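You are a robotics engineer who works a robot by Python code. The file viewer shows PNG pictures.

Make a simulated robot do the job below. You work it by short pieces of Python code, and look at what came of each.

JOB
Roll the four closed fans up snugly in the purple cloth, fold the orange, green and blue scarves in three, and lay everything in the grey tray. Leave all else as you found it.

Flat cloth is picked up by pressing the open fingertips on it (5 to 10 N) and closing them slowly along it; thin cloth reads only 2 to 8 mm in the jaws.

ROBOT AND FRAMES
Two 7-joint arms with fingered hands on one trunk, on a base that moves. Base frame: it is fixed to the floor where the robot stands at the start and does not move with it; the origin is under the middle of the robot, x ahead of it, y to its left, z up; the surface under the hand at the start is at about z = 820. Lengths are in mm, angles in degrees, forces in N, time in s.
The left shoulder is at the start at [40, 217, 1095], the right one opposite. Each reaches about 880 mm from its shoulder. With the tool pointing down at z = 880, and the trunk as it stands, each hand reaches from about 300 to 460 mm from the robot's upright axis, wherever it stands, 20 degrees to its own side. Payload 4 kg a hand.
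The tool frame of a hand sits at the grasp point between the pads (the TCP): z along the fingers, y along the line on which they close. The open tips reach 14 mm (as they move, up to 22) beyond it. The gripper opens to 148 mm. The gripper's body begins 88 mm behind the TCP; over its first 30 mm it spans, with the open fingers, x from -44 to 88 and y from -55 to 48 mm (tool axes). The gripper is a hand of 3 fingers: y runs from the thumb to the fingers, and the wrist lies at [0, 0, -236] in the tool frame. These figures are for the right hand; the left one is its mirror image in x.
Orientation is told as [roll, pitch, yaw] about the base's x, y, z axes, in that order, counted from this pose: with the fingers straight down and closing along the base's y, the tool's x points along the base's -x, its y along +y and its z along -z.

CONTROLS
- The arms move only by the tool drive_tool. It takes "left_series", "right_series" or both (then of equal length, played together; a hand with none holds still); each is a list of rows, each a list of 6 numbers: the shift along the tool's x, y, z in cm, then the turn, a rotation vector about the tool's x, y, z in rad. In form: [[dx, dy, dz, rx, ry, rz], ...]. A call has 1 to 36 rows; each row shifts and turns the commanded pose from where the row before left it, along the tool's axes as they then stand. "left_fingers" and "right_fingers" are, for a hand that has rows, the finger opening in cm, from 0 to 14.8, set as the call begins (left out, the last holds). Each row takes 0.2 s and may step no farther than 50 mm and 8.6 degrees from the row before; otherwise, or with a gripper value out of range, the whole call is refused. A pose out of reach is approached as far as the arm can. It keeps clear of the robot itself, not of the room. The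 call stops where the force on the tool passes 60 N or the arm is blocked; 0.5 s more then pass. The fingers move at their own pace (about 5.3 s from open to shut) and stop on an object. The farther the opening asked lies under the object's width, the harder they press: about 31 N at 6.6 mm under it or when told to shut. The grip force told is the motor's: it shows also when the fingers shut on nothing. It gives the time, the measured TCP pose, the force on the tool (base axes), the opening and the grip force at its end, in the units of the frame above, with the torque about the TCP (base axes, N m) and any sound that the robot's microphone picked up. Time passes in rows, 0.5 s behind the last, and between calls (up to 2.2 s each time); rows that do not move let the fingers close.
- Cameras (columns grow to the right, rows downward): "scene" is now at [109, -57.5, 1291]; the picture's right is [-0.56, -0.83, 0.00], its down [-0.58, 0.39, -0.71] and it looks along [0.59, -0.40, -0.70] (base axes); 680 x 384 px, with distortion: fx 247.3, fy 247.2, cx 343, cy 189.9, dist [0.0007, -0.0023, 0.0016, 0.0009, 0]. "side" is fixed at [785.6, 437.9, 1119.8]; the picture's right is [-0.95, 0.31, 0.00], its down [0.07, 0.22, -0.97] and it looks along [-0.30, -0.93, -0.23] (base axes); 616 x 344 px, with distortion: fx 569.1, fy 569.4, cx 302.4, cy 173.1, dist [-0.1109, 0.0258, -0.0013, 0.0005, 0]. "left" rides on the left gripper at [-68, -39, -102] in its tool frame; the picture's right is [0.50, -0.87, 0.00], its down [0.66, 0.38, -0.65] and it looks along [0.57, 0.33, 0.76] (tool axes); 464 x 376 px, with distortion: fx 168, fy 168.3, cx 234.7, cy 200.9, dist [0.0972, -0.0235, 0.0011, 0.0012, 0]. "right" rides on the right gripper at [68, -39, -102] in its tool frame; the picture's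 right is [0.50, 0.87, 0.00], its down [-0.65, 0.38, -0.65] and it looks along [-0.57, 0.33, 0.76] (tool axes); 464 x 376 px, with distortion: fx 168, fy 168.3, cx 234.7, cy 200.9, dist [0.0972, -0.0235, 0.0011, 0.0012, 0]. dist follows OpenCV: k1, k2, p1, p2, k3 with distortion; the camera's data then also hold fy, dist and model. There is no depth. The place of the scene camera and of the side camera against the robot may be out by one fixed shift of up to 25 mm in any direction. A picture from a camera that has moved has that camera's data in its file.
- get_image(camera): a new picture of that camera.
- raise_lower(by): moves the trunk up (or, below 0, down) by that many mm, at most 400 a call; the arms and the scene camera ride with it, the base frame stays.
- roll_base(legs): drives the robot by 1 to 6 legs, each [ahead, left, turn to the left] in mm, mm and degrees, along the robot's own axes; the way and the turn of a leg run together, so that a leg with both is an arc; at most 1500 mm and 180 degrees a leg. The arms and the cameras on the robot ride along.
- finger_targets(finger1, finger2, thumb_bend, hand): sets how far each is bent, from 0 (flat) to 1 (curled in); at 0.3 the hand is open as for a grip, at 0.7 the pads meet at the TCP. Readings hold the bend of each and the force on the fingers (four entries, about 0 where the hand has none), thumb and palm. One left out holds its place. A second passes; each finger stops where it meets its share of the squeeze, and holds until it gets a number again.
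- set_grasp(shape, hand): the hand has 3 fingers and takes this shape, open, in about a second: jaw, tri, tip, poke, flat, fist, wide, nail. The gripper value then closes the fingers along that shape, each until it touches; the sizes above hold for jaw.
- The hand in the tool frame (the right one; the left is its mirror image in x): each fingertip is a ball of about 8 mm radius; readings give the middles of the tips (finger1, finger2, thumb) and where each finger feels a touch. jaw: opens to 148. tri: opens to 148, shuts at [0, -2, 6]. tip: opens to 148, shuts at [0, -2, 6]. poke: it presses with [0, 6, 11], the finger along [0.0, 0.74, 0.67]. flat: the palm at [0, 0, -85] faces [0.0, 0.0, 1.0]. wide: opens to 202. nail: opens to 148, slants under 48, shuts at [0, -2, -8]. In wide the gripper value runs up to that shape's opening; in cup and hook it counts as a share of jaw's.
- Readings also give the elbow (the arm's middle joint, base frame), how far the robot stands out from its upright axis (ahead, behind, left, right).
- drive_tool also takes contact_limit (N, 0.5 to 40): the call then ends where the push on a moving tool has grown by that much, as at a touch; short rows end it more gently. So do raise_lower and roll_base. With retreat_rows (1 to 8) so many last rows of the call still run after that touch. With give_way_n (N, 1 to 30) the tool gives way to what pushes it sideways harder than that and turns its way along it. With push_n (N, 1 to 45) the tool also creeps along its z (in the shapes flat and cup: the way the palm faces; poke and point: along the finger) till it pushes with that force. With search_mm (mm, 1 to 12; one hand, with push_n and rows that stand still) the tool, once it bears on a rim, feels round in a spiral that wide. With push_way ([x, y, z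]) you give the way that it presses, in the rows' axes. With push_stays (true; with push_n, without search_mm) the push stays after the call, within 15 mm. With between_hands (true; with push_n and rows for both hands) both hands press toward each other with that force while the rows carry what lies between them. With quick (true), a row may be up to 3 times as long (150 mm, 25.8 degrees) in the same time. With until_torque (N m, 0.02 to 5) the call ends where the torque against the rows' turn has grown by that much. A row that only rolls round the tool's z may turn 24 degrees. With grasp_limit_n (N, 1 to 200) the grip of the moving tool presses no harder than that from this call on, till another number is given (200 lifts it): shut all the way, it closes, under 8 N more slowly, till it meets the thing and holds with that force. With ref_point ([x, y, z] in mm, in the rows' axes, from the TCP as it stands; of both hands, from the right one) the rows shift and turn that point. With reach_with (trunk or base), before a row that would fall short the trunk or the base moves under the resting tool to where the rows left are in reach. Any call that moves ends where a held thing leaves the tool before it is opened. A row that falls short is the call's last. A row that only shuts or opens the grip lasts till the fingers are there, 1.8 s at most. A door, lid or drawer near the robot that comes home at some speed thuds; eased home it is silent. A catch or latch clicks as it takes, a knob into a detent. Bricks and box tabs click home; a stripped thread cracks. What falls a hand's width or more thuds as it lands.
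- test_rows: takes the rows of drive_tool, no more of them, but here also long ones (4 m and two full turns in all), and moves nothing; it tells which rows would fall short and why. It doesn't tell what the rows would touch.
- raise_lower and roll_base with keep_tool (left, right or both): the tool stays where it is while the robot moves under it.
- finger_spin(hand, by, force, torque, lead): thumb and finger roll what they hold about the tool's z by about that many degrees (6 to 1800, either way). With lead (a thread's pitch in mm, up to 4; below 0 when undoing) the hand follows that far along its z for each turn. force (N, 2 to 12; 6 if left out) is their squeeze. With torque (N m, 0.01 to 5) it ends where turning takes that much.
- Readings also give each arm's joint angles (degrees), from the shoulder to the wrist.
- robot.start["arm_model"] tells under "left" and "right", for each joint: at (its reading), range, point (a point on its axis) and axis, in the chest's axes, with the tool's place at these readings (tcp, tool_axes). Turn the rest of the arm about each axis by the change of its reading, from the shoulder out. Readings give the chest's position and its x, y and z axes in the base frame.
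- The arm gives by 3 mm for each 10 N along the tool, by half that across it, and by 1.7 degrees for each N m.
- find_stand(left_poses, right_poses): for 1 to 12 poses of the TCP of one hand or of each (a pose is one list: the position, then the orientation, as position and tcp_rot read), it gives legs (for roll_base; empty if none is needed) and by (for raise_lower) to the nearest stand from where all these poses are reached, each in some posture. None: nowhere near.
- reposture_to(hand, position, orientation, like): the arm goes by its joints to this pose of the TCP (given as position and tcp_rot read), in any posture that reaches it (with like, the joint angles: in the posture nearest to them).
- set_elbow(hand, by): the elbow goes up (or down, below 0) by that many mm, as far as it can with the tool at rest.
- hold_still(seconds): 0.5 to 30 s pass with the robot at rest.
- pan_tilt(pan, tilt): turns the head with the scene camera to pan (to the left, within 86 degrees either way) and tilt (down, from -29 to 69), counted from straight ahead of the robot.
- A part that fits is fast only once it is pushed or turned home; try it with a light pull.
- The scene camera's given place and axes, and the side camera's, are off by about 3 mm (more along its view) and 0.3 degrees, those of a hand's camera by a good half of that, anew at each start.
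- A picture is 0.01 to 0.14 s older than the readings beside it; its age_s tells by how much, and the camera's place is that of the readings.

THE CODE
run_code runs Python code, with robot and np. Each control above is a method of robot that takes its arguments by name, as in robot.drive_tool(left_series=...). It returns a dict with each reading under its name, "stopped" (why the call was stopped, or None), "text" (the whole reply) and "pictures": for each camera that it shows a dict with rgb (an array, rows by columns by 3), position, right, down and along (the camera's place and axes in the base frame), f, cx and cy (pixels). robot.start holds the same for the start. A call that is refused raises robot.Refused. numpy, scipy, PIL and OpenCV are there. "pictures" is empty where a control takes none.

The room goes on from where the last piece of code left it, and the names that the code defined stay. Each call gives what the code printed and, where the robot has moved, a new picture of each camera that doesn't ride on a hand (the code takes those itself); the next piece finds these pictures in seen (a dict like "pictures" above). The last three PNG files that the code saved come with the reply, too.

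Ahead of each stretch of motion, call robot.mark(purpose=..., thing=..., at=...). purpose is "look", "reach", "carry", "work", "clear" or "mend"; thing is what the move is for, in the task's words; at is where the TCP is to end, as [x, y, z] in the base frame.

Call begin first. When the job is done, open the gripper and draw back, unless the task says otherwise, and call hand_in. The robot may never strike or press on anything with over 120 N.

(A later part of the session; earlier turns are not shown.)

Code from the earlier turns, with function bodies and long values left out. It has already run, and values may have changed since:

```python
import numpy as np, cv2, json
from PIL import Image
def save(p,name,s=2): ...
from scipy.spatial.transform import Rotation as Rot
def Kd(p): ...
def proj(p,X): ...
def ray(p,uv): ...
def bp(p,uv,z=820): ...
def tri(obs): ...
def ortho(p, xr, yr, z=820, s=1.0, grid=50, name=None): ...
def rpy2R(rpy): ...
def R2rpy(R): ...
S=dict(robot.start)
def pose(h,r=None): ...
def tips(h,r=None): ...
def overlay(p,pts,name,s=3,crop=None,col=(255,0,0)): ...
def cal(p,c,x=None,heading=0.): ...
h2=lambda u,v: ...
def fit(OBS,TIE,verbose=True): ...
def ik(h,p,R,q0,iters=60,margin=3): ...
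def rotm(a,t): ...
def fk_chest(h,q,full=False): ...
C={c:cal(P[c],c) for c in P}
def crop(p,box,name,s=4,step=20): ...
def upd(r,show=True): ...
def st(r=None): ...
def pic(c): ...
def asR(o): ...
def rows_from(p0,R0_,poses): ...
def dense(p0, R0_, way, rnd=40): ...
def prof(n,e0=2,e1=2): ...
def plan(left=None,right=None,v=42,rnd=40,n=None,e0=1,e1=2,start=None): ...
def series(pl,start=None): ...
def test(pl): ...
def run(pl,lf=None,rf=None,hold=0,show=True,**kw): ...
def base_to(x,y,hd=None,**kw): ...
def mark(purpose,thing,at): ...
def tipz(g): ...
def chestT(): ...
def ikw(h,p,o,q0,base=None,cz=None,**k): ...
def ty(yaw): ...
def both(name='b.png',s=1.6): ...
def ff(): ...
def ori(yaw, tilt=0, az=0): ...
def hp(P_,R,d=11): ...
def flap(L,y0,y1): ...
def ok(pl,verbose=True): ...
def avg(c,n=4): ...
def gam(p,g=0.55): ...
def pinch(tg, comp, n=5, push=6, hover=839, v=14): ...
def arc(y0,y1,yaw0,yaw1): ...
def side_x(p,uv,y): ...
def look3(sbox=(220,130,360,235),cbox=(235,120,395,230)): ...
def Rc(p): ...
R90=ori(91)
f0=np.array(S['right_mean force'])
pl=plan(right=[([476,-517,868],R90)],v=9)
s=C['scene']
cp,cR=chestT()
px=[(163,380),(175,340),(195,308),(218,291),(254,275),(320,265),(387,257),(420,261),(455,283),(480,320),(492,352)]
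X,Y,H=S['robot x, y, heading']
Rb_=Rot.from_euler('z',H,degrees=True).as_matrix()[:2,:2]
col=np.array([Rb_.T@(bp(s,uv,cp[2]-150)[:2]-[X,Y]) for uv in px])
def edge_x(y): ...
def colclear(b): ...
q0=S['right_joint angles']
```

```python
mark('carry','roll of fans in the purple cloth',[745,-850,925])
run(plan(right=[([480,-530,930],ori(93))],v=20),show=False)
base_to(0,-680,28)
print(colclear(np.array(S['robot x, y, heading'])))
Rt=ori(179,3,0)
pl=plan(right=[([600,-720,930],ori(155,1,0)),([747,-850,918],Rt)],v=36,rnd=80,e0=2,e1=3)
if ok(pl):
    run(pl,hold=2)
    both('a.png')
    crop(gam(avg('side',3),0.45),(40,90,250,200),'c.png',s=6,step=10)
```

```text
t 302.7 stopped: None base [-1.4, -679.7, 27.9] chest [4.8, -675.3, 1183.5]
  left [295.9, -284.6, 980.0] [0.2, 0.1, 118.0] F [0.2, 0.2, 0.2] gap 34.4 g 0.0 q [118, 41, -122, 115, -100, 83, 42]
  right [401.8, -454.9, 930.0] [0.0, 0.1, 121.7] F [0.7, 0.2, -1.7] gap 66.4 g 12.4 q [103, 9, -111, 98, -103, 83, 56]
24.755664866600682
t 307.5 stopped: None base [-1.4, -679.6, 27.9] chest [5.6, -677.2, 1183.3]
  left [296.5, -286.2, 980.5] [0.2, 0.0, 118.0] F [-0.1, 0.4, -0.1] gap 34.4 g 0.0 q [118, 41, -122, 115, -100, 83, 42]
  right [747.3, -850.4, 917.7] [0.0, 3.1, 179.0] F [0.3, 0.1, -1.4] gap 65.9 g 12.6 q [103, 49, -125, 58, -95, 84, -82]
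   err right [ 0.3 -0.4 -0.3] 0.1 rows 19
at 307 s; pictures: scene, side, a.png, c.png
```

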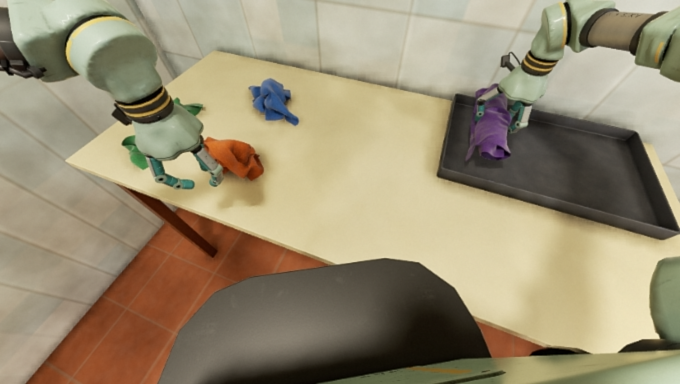

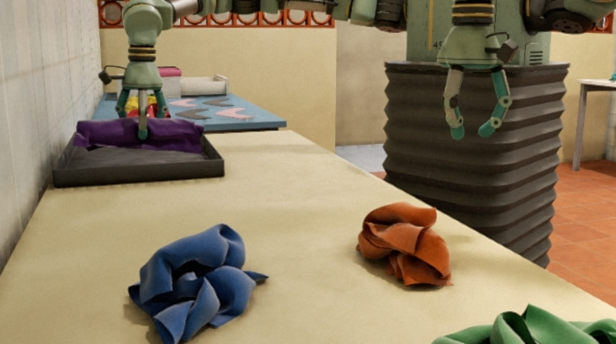

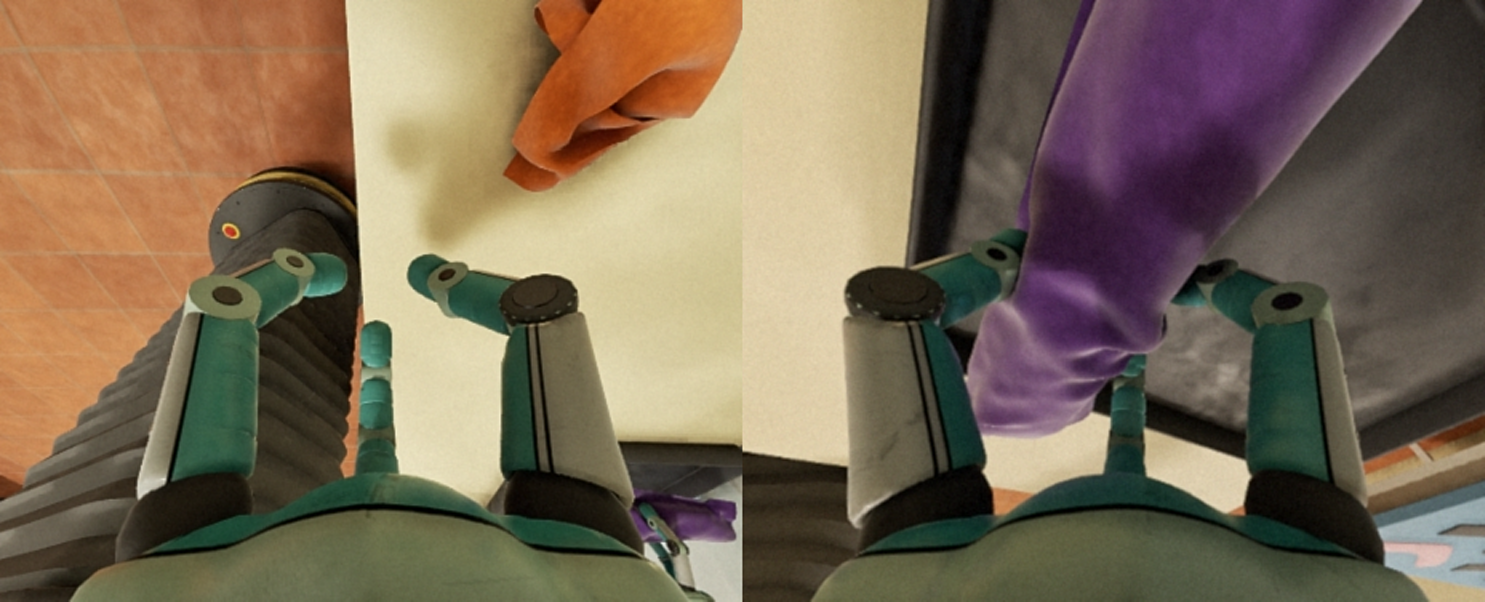

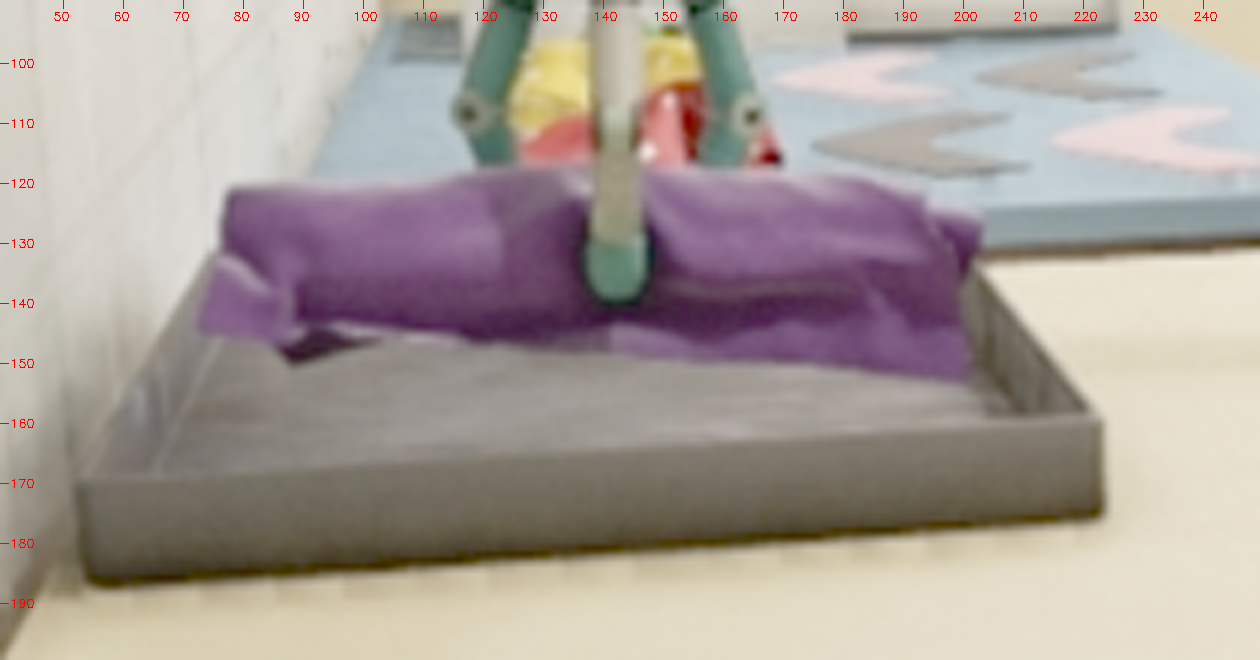

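```python
r=avg('right',3); s=avg('scene',3); d=C['side']
print(side_x(d,[(72,144),(77,122),(201,152),(88,150),(140,148)],-815))
print(side_x(d,[(203,127),(77,130)],-850))
a=ortho(gam(r,0.5),(540,980),(-1000,-680),z=855.5,s=2,grid=20)
b=ortho(gam(s,0.5),(540,980),(-1000,-680),z=855.5,s=2,grid=20)
Image.fromarray(np.hstack([a,b])).save('a.png')
print(proj(d,np.array(tips('right'))))
```

```text
[[ 892.5 -815.   894.2]
 [ 878.7 -815.   940.1]
 [ 620.5 -815.   860.8]
 [ 861.  -815.   879.5]
 [ 752.6 -815.   877.5]]
[[ 609.2 -850.   911.5]
 [ 882.6 -850.   918.2]]
[[130.86821621 127.02899629]
 [149.74592894 127.05333003]
 [141.44684443 133.22267321]]
at 307 s; pictures: a.png
```

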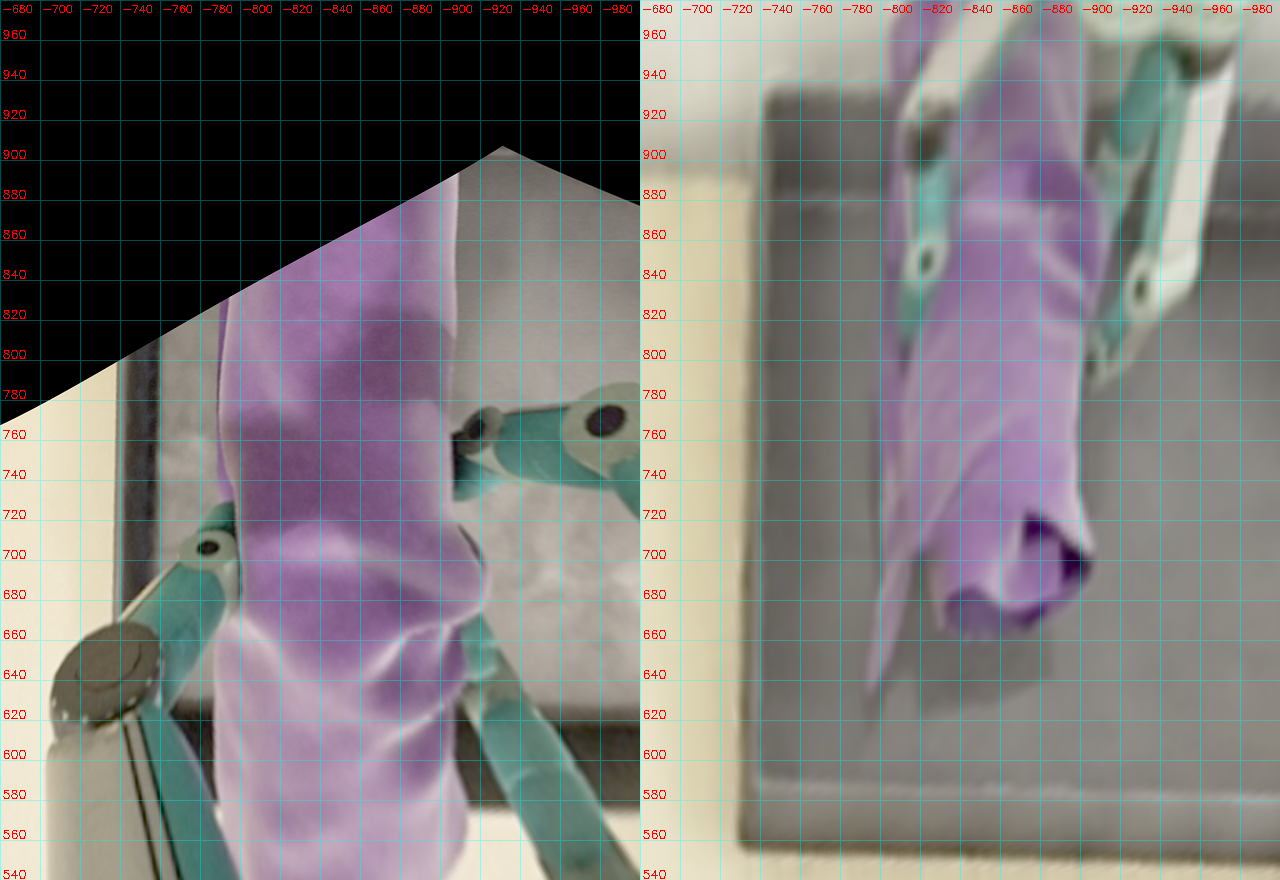

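```python
Rt=ori(179,1,0)
mark('carry','roll of fans in the purple cloth',[747,-810,843])
pl=plan(right=[([747,-872,886],Rt),([747,-842,858],Rt),([747,-812,847],Rt)],v=12,rnd=15)
if ok(pl):
    run(pl,hold=2)
    print(S['right_mean force'])
    s=avg('scene',3)
    crop(gam(s,0.45),(420,60,560,200),'a.png',s=7,step=10)
    crop(gam(avg('side',3),0.45),(40,110,250,200),'c.png',s=6,step=10)
    crop(gam(avg('right',3),0.5),(40,0,400,330),'b.png',s=3,step=20)
```

```text
t 310.1 stopped: None base [-1.4, -679.6, 27.9] chest [5.3, -676.9, 1183.4]
  left [296.1, -286.0, 980.6] [0.2, 0.0, 118.0] F [-0.4, 0.2, -0.1] gap 34.4 g 0.1 q [118, 41, -122, 115, -100, 83, 42]
  right [746.5, -811.1, 848.4] [-0.3, 0.9, 178.9] F [0.0, 0.1, 0.0] gap 65.9 g 12.2 q [92, 43, -122, 50, -91, 80, -82]
   err right [-0.5  0.9  1.4] 0.3 rows 13
[0.68, -0.11, -0.3]
at 311 s; pictures: scene, side, a.png, c.png, b.png
```

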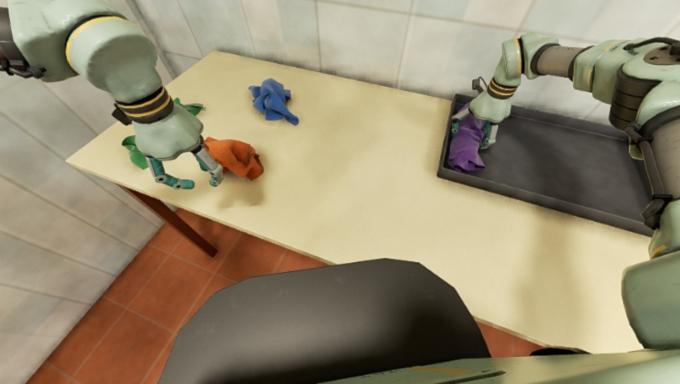

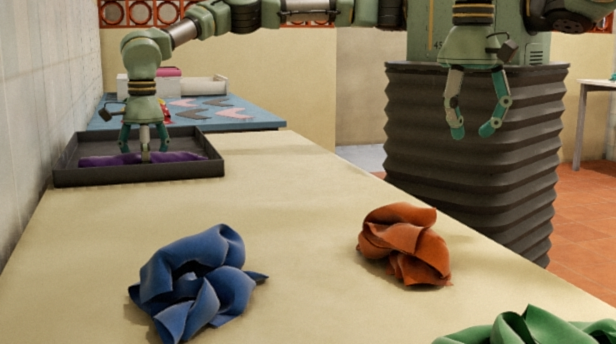

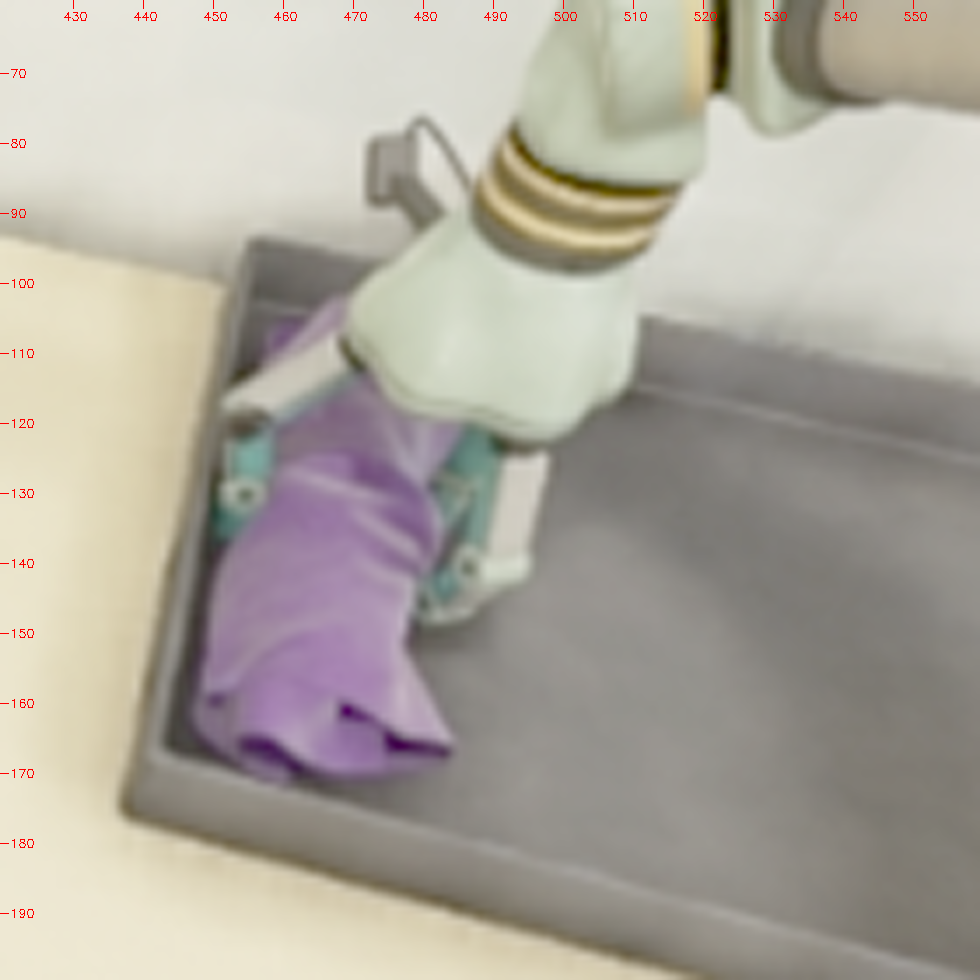

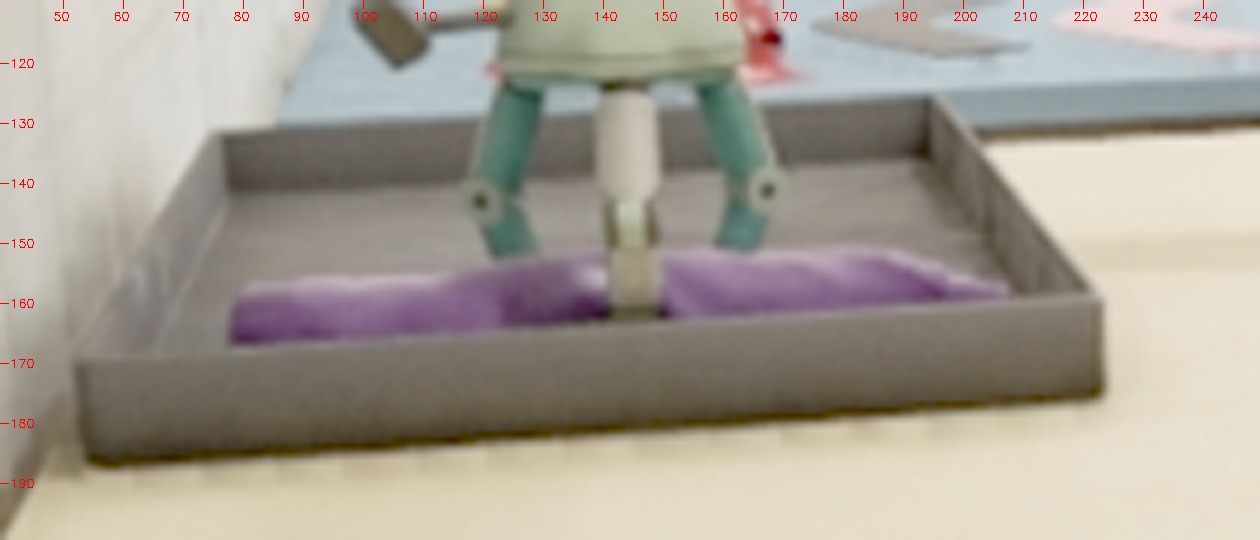

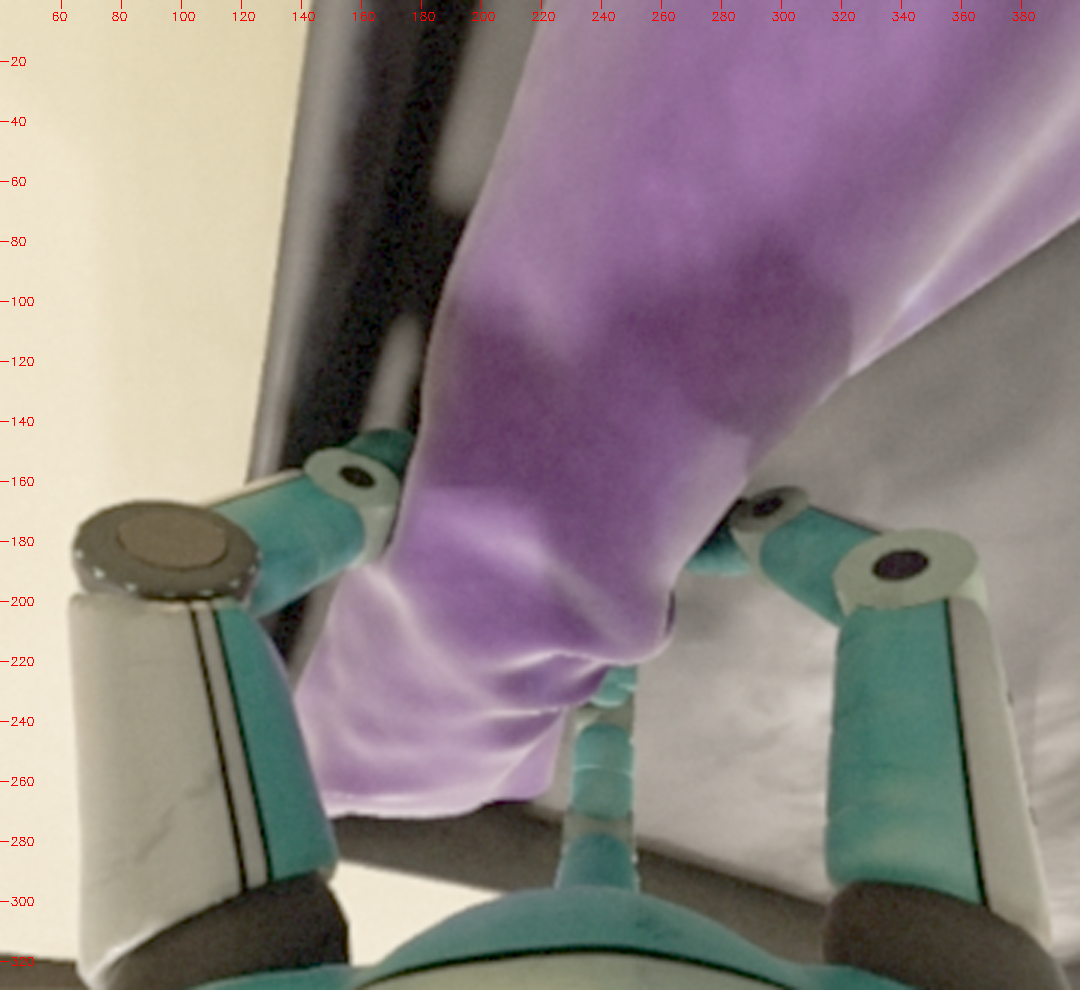

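```python
mark('clear','roll of fans in the purple cloth',[700,-840,950])
run(plan(right=[([747,-811,844.5],Rt)],n=2,e0=0,e1=0))
run(plan(right=[([747,-820,844.5],Rt)],n=5,e0=0,e1=0),rf=106,hold=2,grasp_limit_n=30)
print(tips('right'))
run(plan(right=[([747,-821,900],Rt),([690,-860,960],ori(165))],v=24,rnd=25))
s=avg('scene',4)
crop(gam(s,0.45),(420,70,540,190),'a.png',s=8,step=10)
crop(gam(avg('side',3),0.45),(40,110,250,200),'c.png',s=6,step=10)
crop(gam(avg('right',3),0.5),(0,0,400,330),'b.png',s=3,step=20);
```

```text
t 311.6 stopped: None base [-1.4, -679.6, 27.9] chest [5.2, -677.0, 1183.4]
  left [296.3, -286.0, 980.4] [0.2, 0.0, 118.0] F [-0.2, 0.4, -0.1] gap 34.4 g 0.1 q [118, 41, -122, 115, -100, 83, 42]
  right [747.3, -811.3, 844.0] [0.0, 1.1, 178.9] F [0.2, -0.1, 2.0] gap 65.5 g 12.2 q [92, 42, -122, 49, -91, 79, -81]
   err right [ 0.3 -0.3 -0.5] 0.1 rows 2
t 313.2 stopped: None base [-1.4, -679.6, 27.9] chest [5.5, -676.9, 1183.3]
  left [296.3, -286.0, 980.5] [0.2, 0.0, 118.0] F [0.2, 0.4, 0.4] gap 34.4 g 0.1 q [118, 41, -122, 115, -100, 83, 42]
  right [747.3, -819.7, 843.5] [0.1, 1.0, 179.3] F [0.7, 0.6, 0.2] gap 106.9 g 0.0 q [92, 43, -122, 49, -91, 79, -83]
   err right [ 0.3  0.3 -1. ] 0.3 rows 7
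[[ 800.4225881  -850.5617279   838.48558236]
 [ 693.83909977 -849.45899113  836.9254587 ]
 [ 748.54545789 -759.22126633  837.40232764]]
t 315.6 stopped: None base [-1.4, -679.6, 27.9] chest [5.3, -677.3, 1184.0]
  left [296.5, -286.2, 980.4] [0.2, 0.0, 118.0] F [-0.1, 0.0, 0.2] gap 34.4 g 0.0 q [118, 41, -122, 115, -100, 83, 42]
  right [689.7, -860.3, 960.3] [0.1, 0.1, 164.9] F [1.2, -0.1, -0.5] gap 106.9 g 0.1 q [112, 58, -125, 75, -102, 93, -62]
   err right [-0.3 -0.3  0.3] 0.2 rows 8
at 316 s; pictures: scene, side, a.png, c.png, b.png
```

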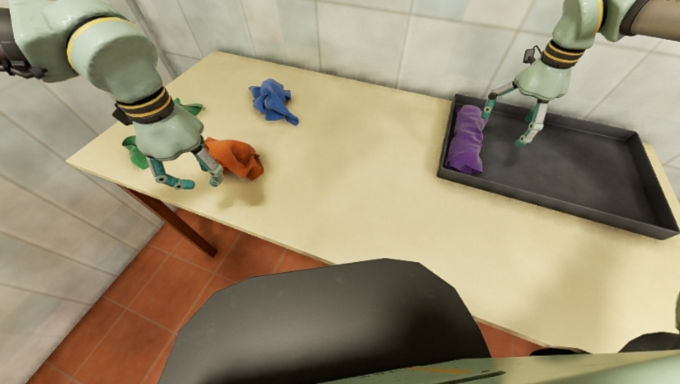

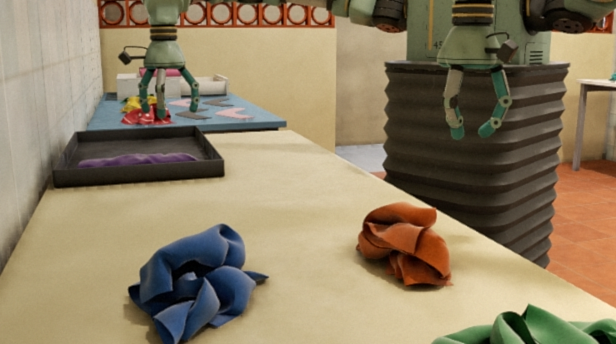

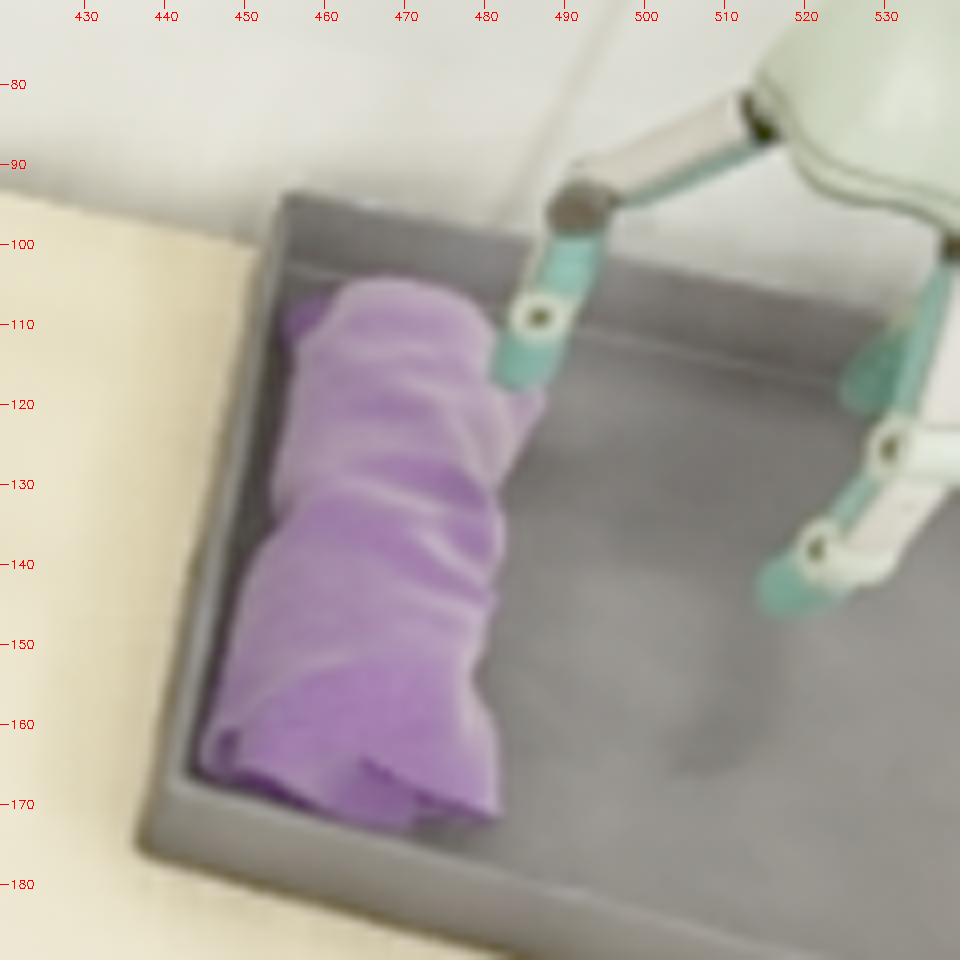

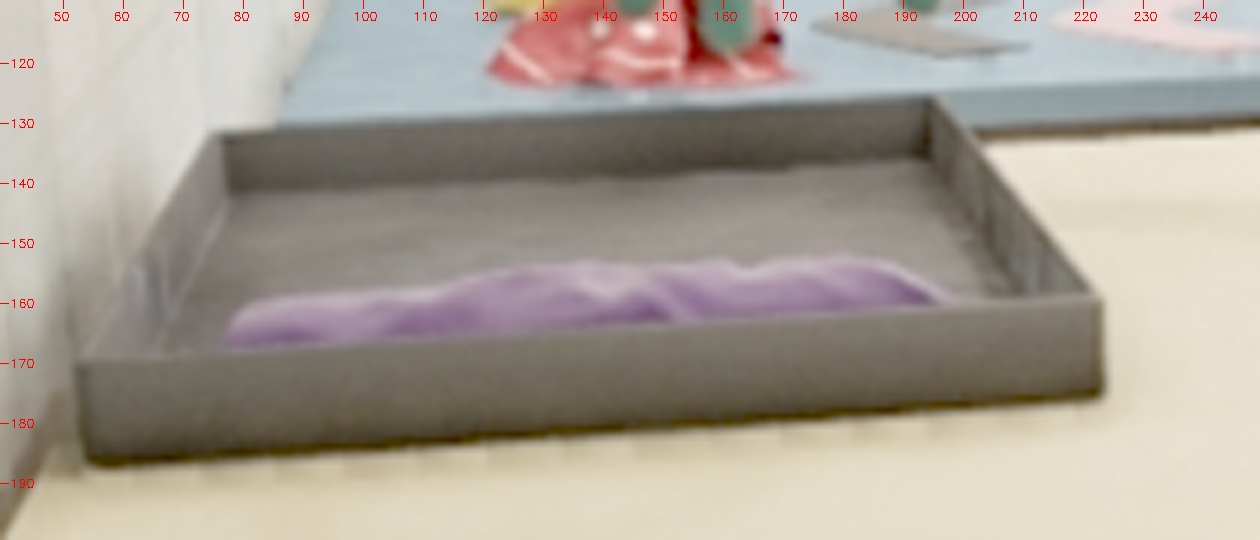

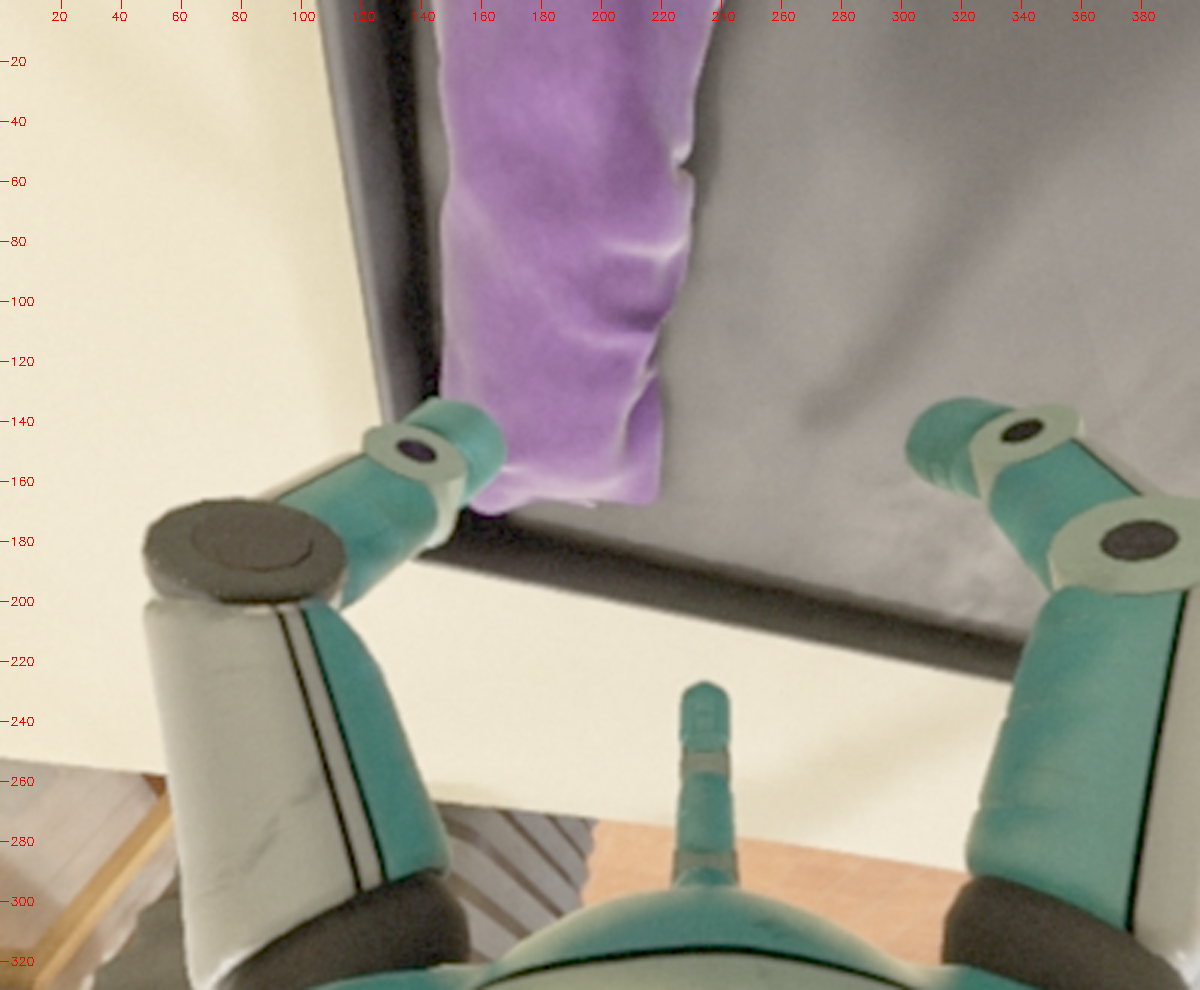

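```python
r=C['right']; s=C['scene']
a=ortho(gam(r,0.5),(560,960),(-960,-700),z=840,s=2,grid=20)
b=ortho(gam(s,0.5),(560,960),(-960,-700),z=840,s=2,grid=20)
Image.fromarray(np.hstack([a,b])).save('a.png')
l=avg('left',4); d=avg('side',4)
V={'lA':l,'dA':d,'sA':s}
crop(gam(l,0.7),(290,0,464,140),'b.png',s=7,step=10)
crop(gam(d,0.7),(345,190,465,300),'c.png',s=9,step=10);
```

```text
at 316 s; pictures: a.png, b.png, c.png
```

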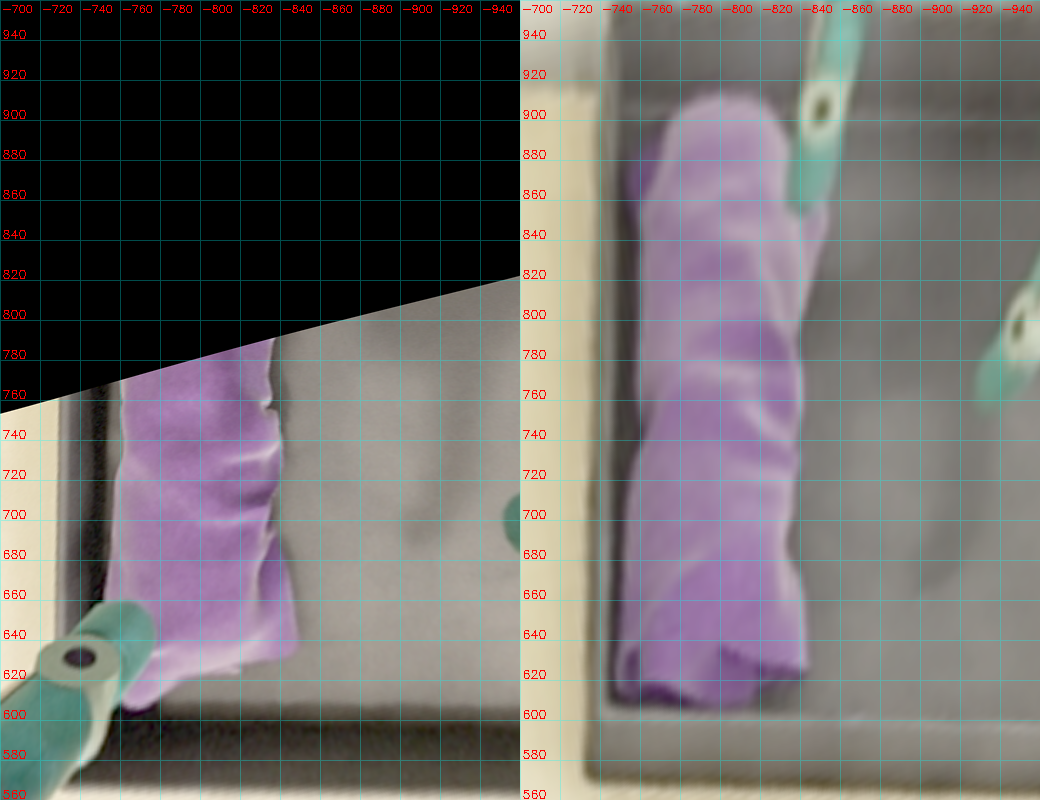

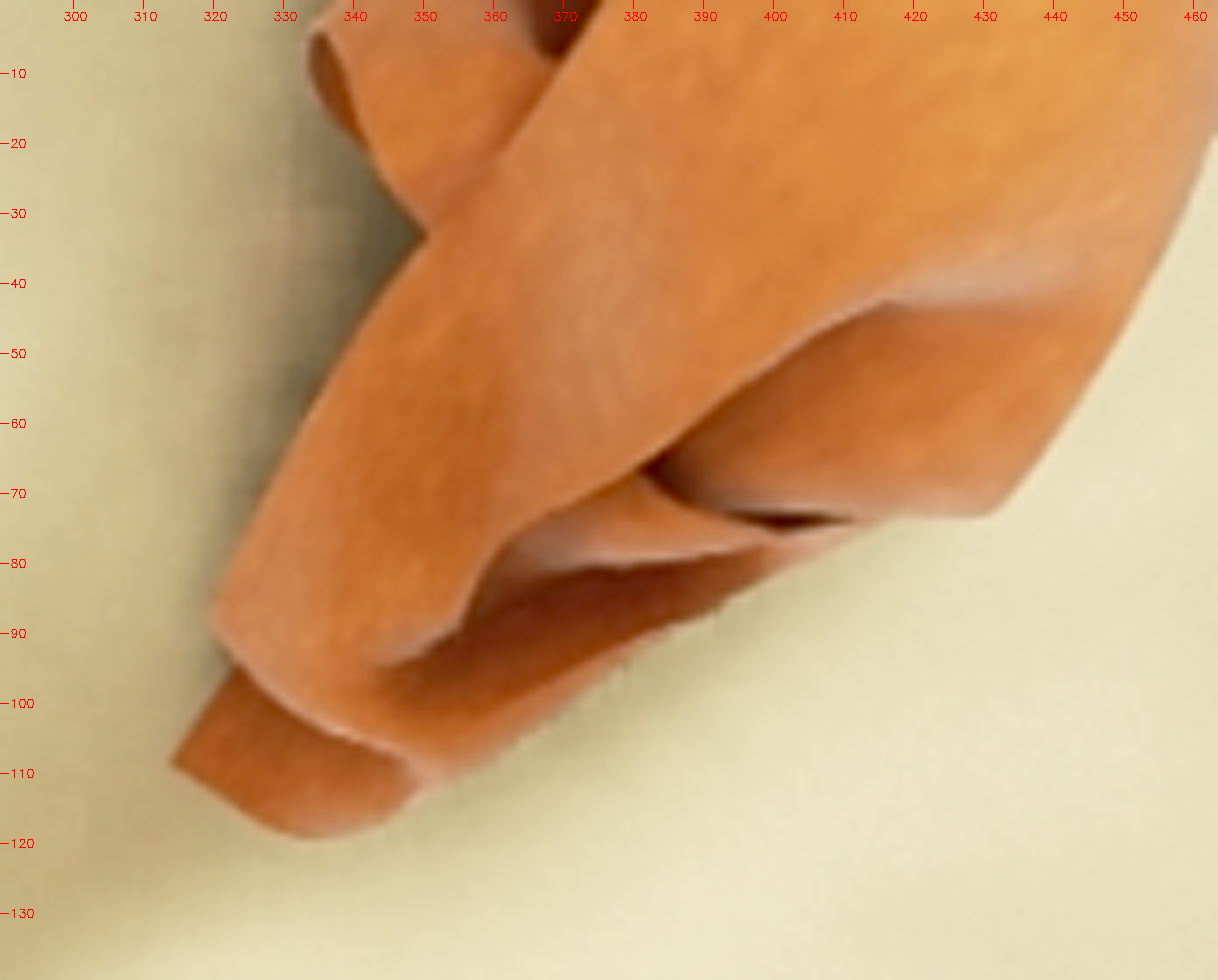

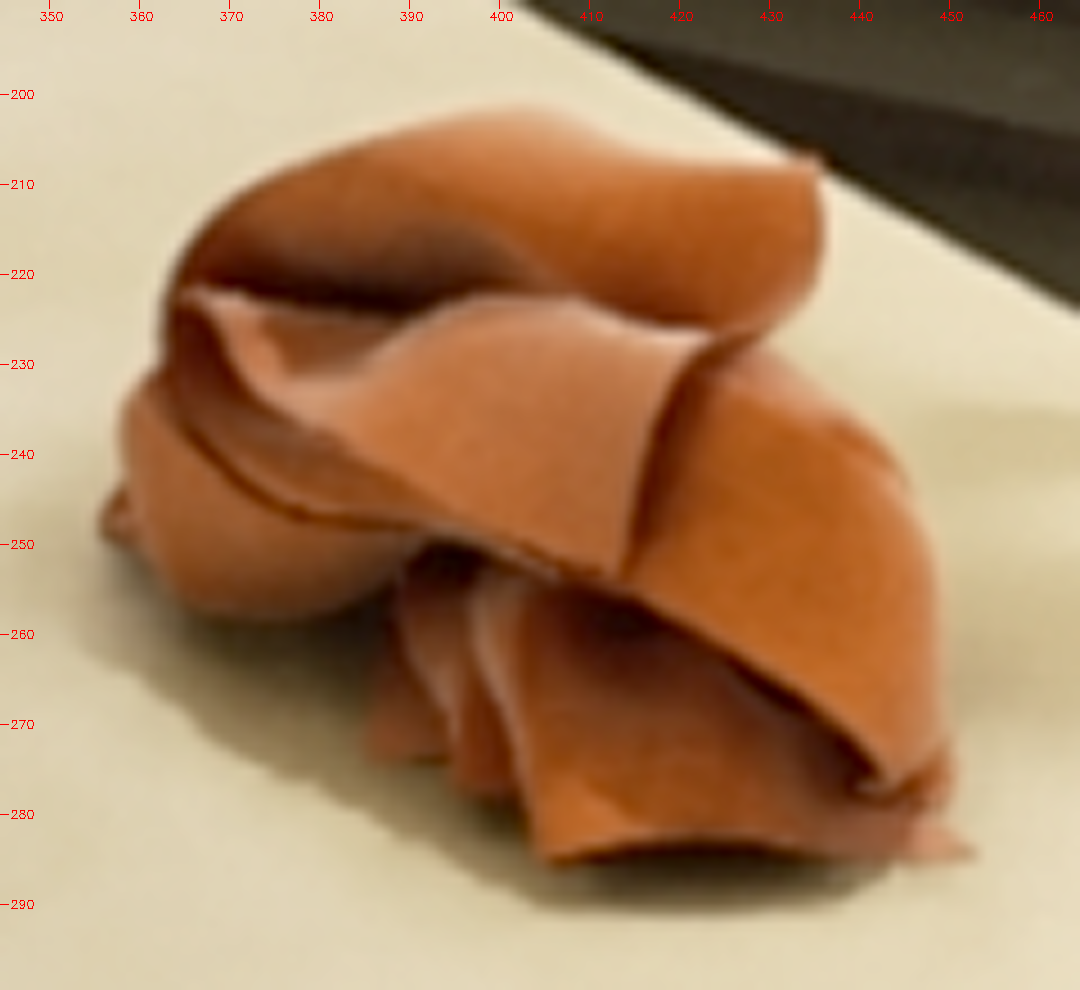

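```python
mark('reach','orange scarf',[462,-271,980])
base_to(15,-480,-1)
print(colclear(np.array(S['robot x, y, heading'])))
l=avg('left',4); d=avg('side',4); s=avg('scene',4)
V.update({'lB':l,'dB':d,'sB':s})
save(gam(l,0.7),'a.png',s=3)
crop(gam(s,0.7),(120,170,280,270),'b.png',s=8,step=10);
```

```text
t 317.9 stopped: None base [17.0, -484.9, -1.4] chest [23.2, -484.1, 1184.0]
  left [467.6, -283.6, 980.1] [0.2, 0.0, 89.0] F [0.3, 0.1, 0.4] gap 34.4 g 0.0 q [118, 41, -122, 115, -100, 83, 42]
  right [532.4, -976.0, 960.4] [0.1, 0.0, 135.9] F [0.6, -0.3, -0.2] gap 106.9 g 0.2 q [112, 58, -125, 76, -102, 93, -62]
32.40336613881712
at 318 s; pictures: scene, side, a.png, b.png
```

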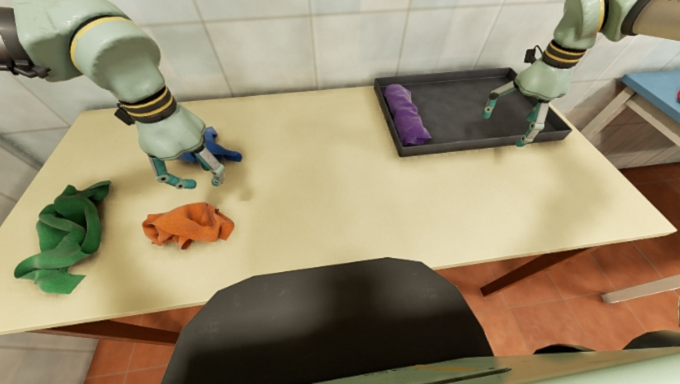

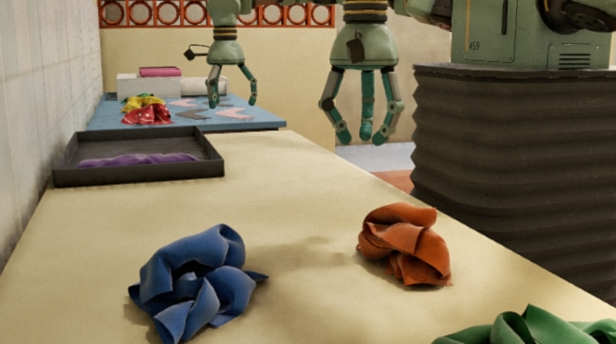

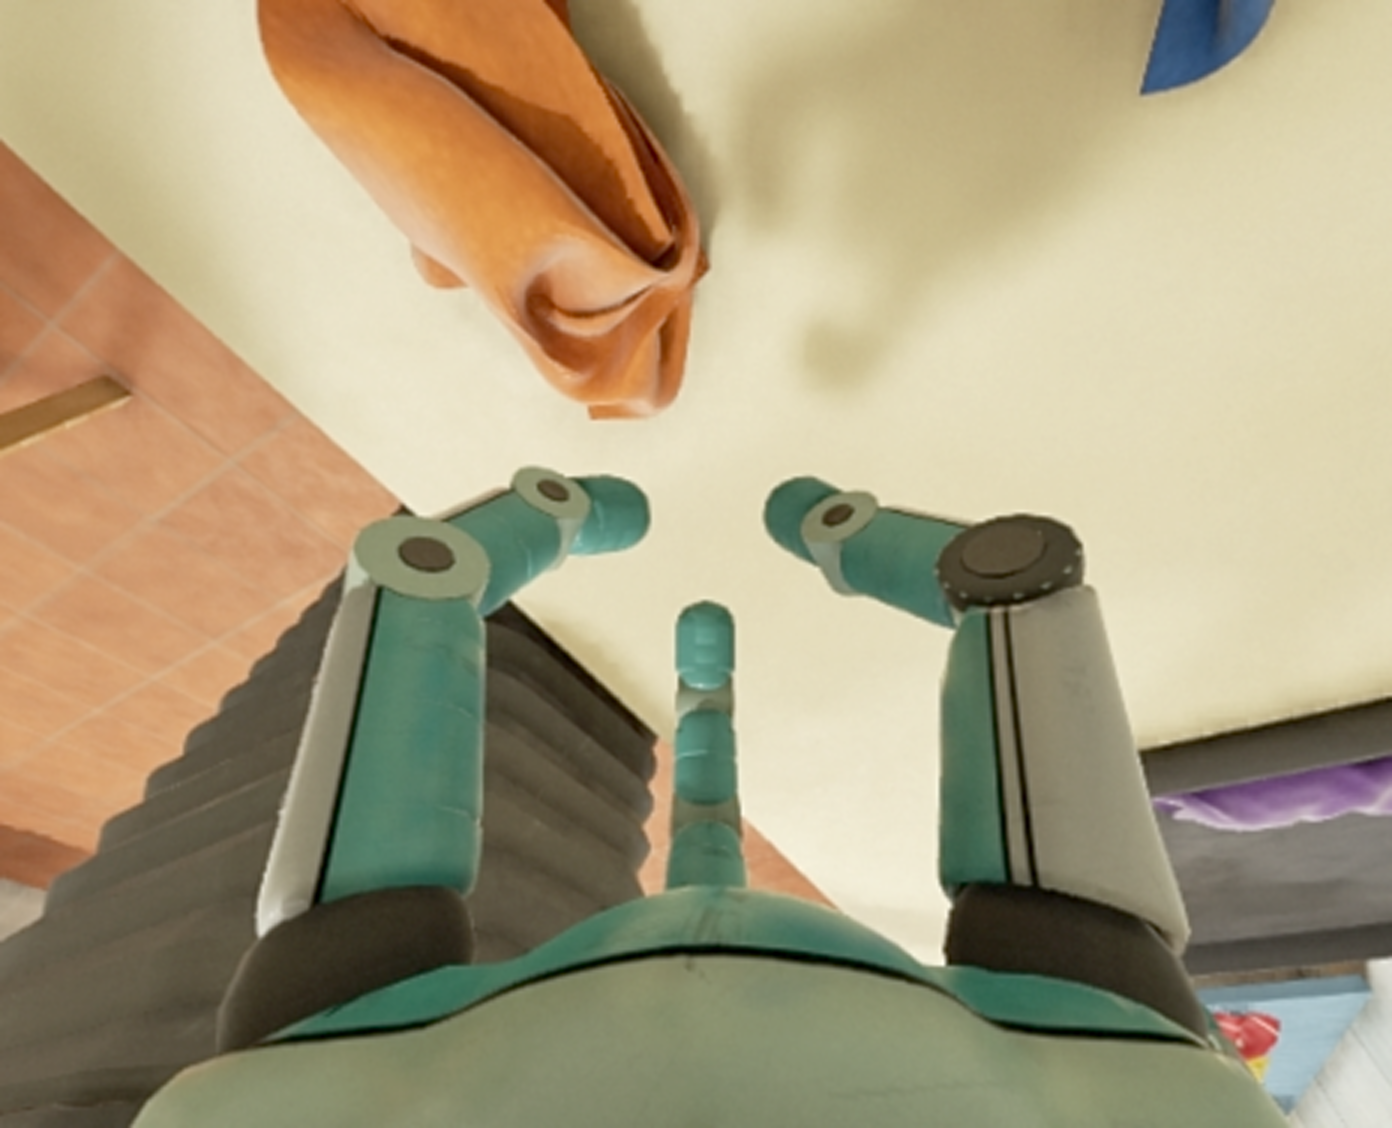

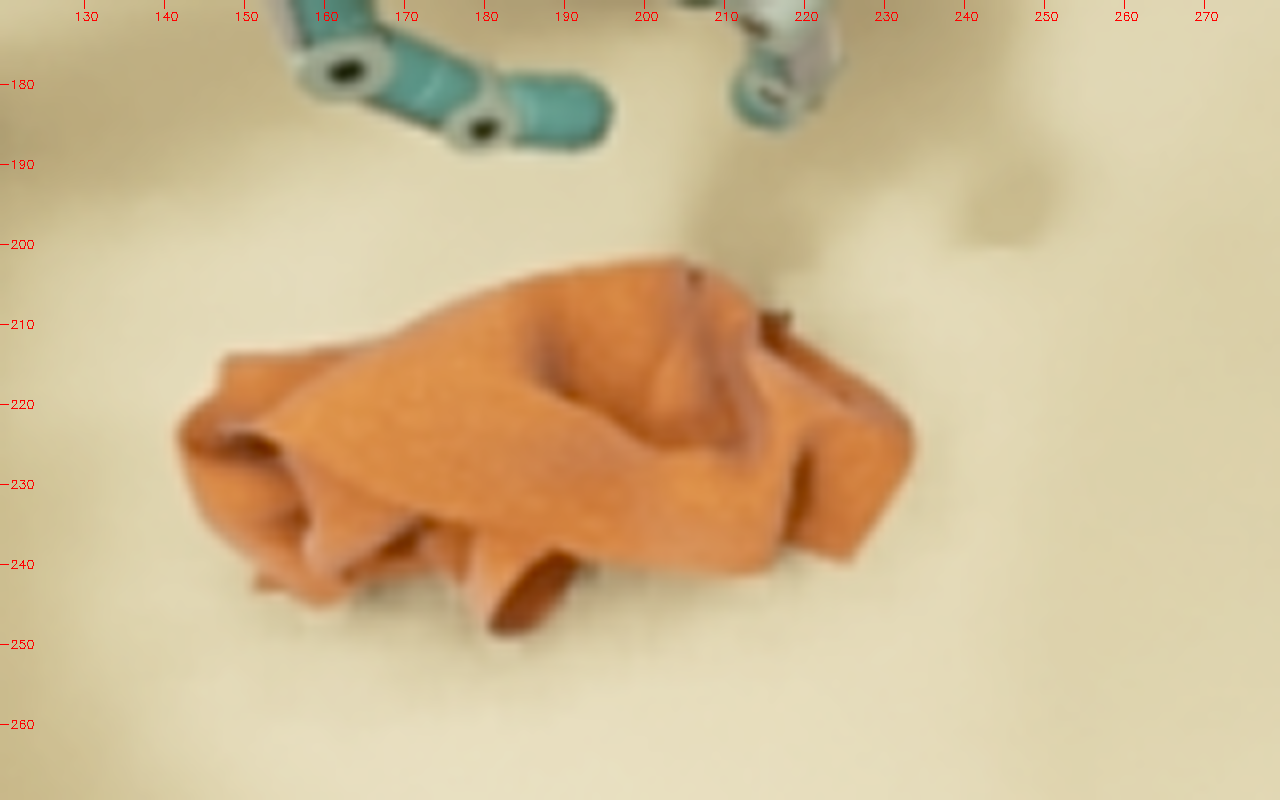

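```python
print('right corner',tri([(V['lA'],(314,108.5)),(V['lB'],(196,139.5)),(V['sB'],(226,239.5))]))
print('curl',tri([(V['lA'],(334,119)),(V['lB'],(218,138)),(V['sB'],(233.5,224))]))
print('over',tri([(V['lA'],(319.5,87)),(V['lB'],(186,131)),(V['sB'],(215,241))]))
print('left-near tip',tri([(V['dB'],(453,284)),(V['sB'],(151,243))]))
print('top corner?',tri([(V['dB'],(413,254)),(V['sB'],(147.5,214))]))
print('far small',tri([(V['lB'],(236,88)),(V['sB'],(218,208.5)),(V['dB'],(355,248))]))
crop(gam(V['lB'],0.7),(120,40,260,160),'a.png',s=9,step=10)
crop(gam(V['sA'],0.7),(190,125,280,195),'b.png',s=12,step=10);
```

```text
right corner (array([ 404.27656534, -271.76450021,  824.3520228 ]), [2.7, 0.5, 2.8])
curl (array([ 436.15136939, -286.37395648,  827.77263827]), [5.2, 1.1, 6.0])
over (array([ 401.96076313, -250.64788382,  830.02832316]), [4.1, 2.9, 2.6])
left-near tip (array([ 426.2827837 , -102.76792615,  823.17807135]), [1.7, 1.7])
top corner? (array([ 478.33665577, -108.45253884,  865.76541389]), [0.4, 0.4])
far small (array([ 490.927037  , -246.24483766,  826.83422455]), [2.0, 2.1, 1.8])
at 318 s; pictures: a.png, b.png
```

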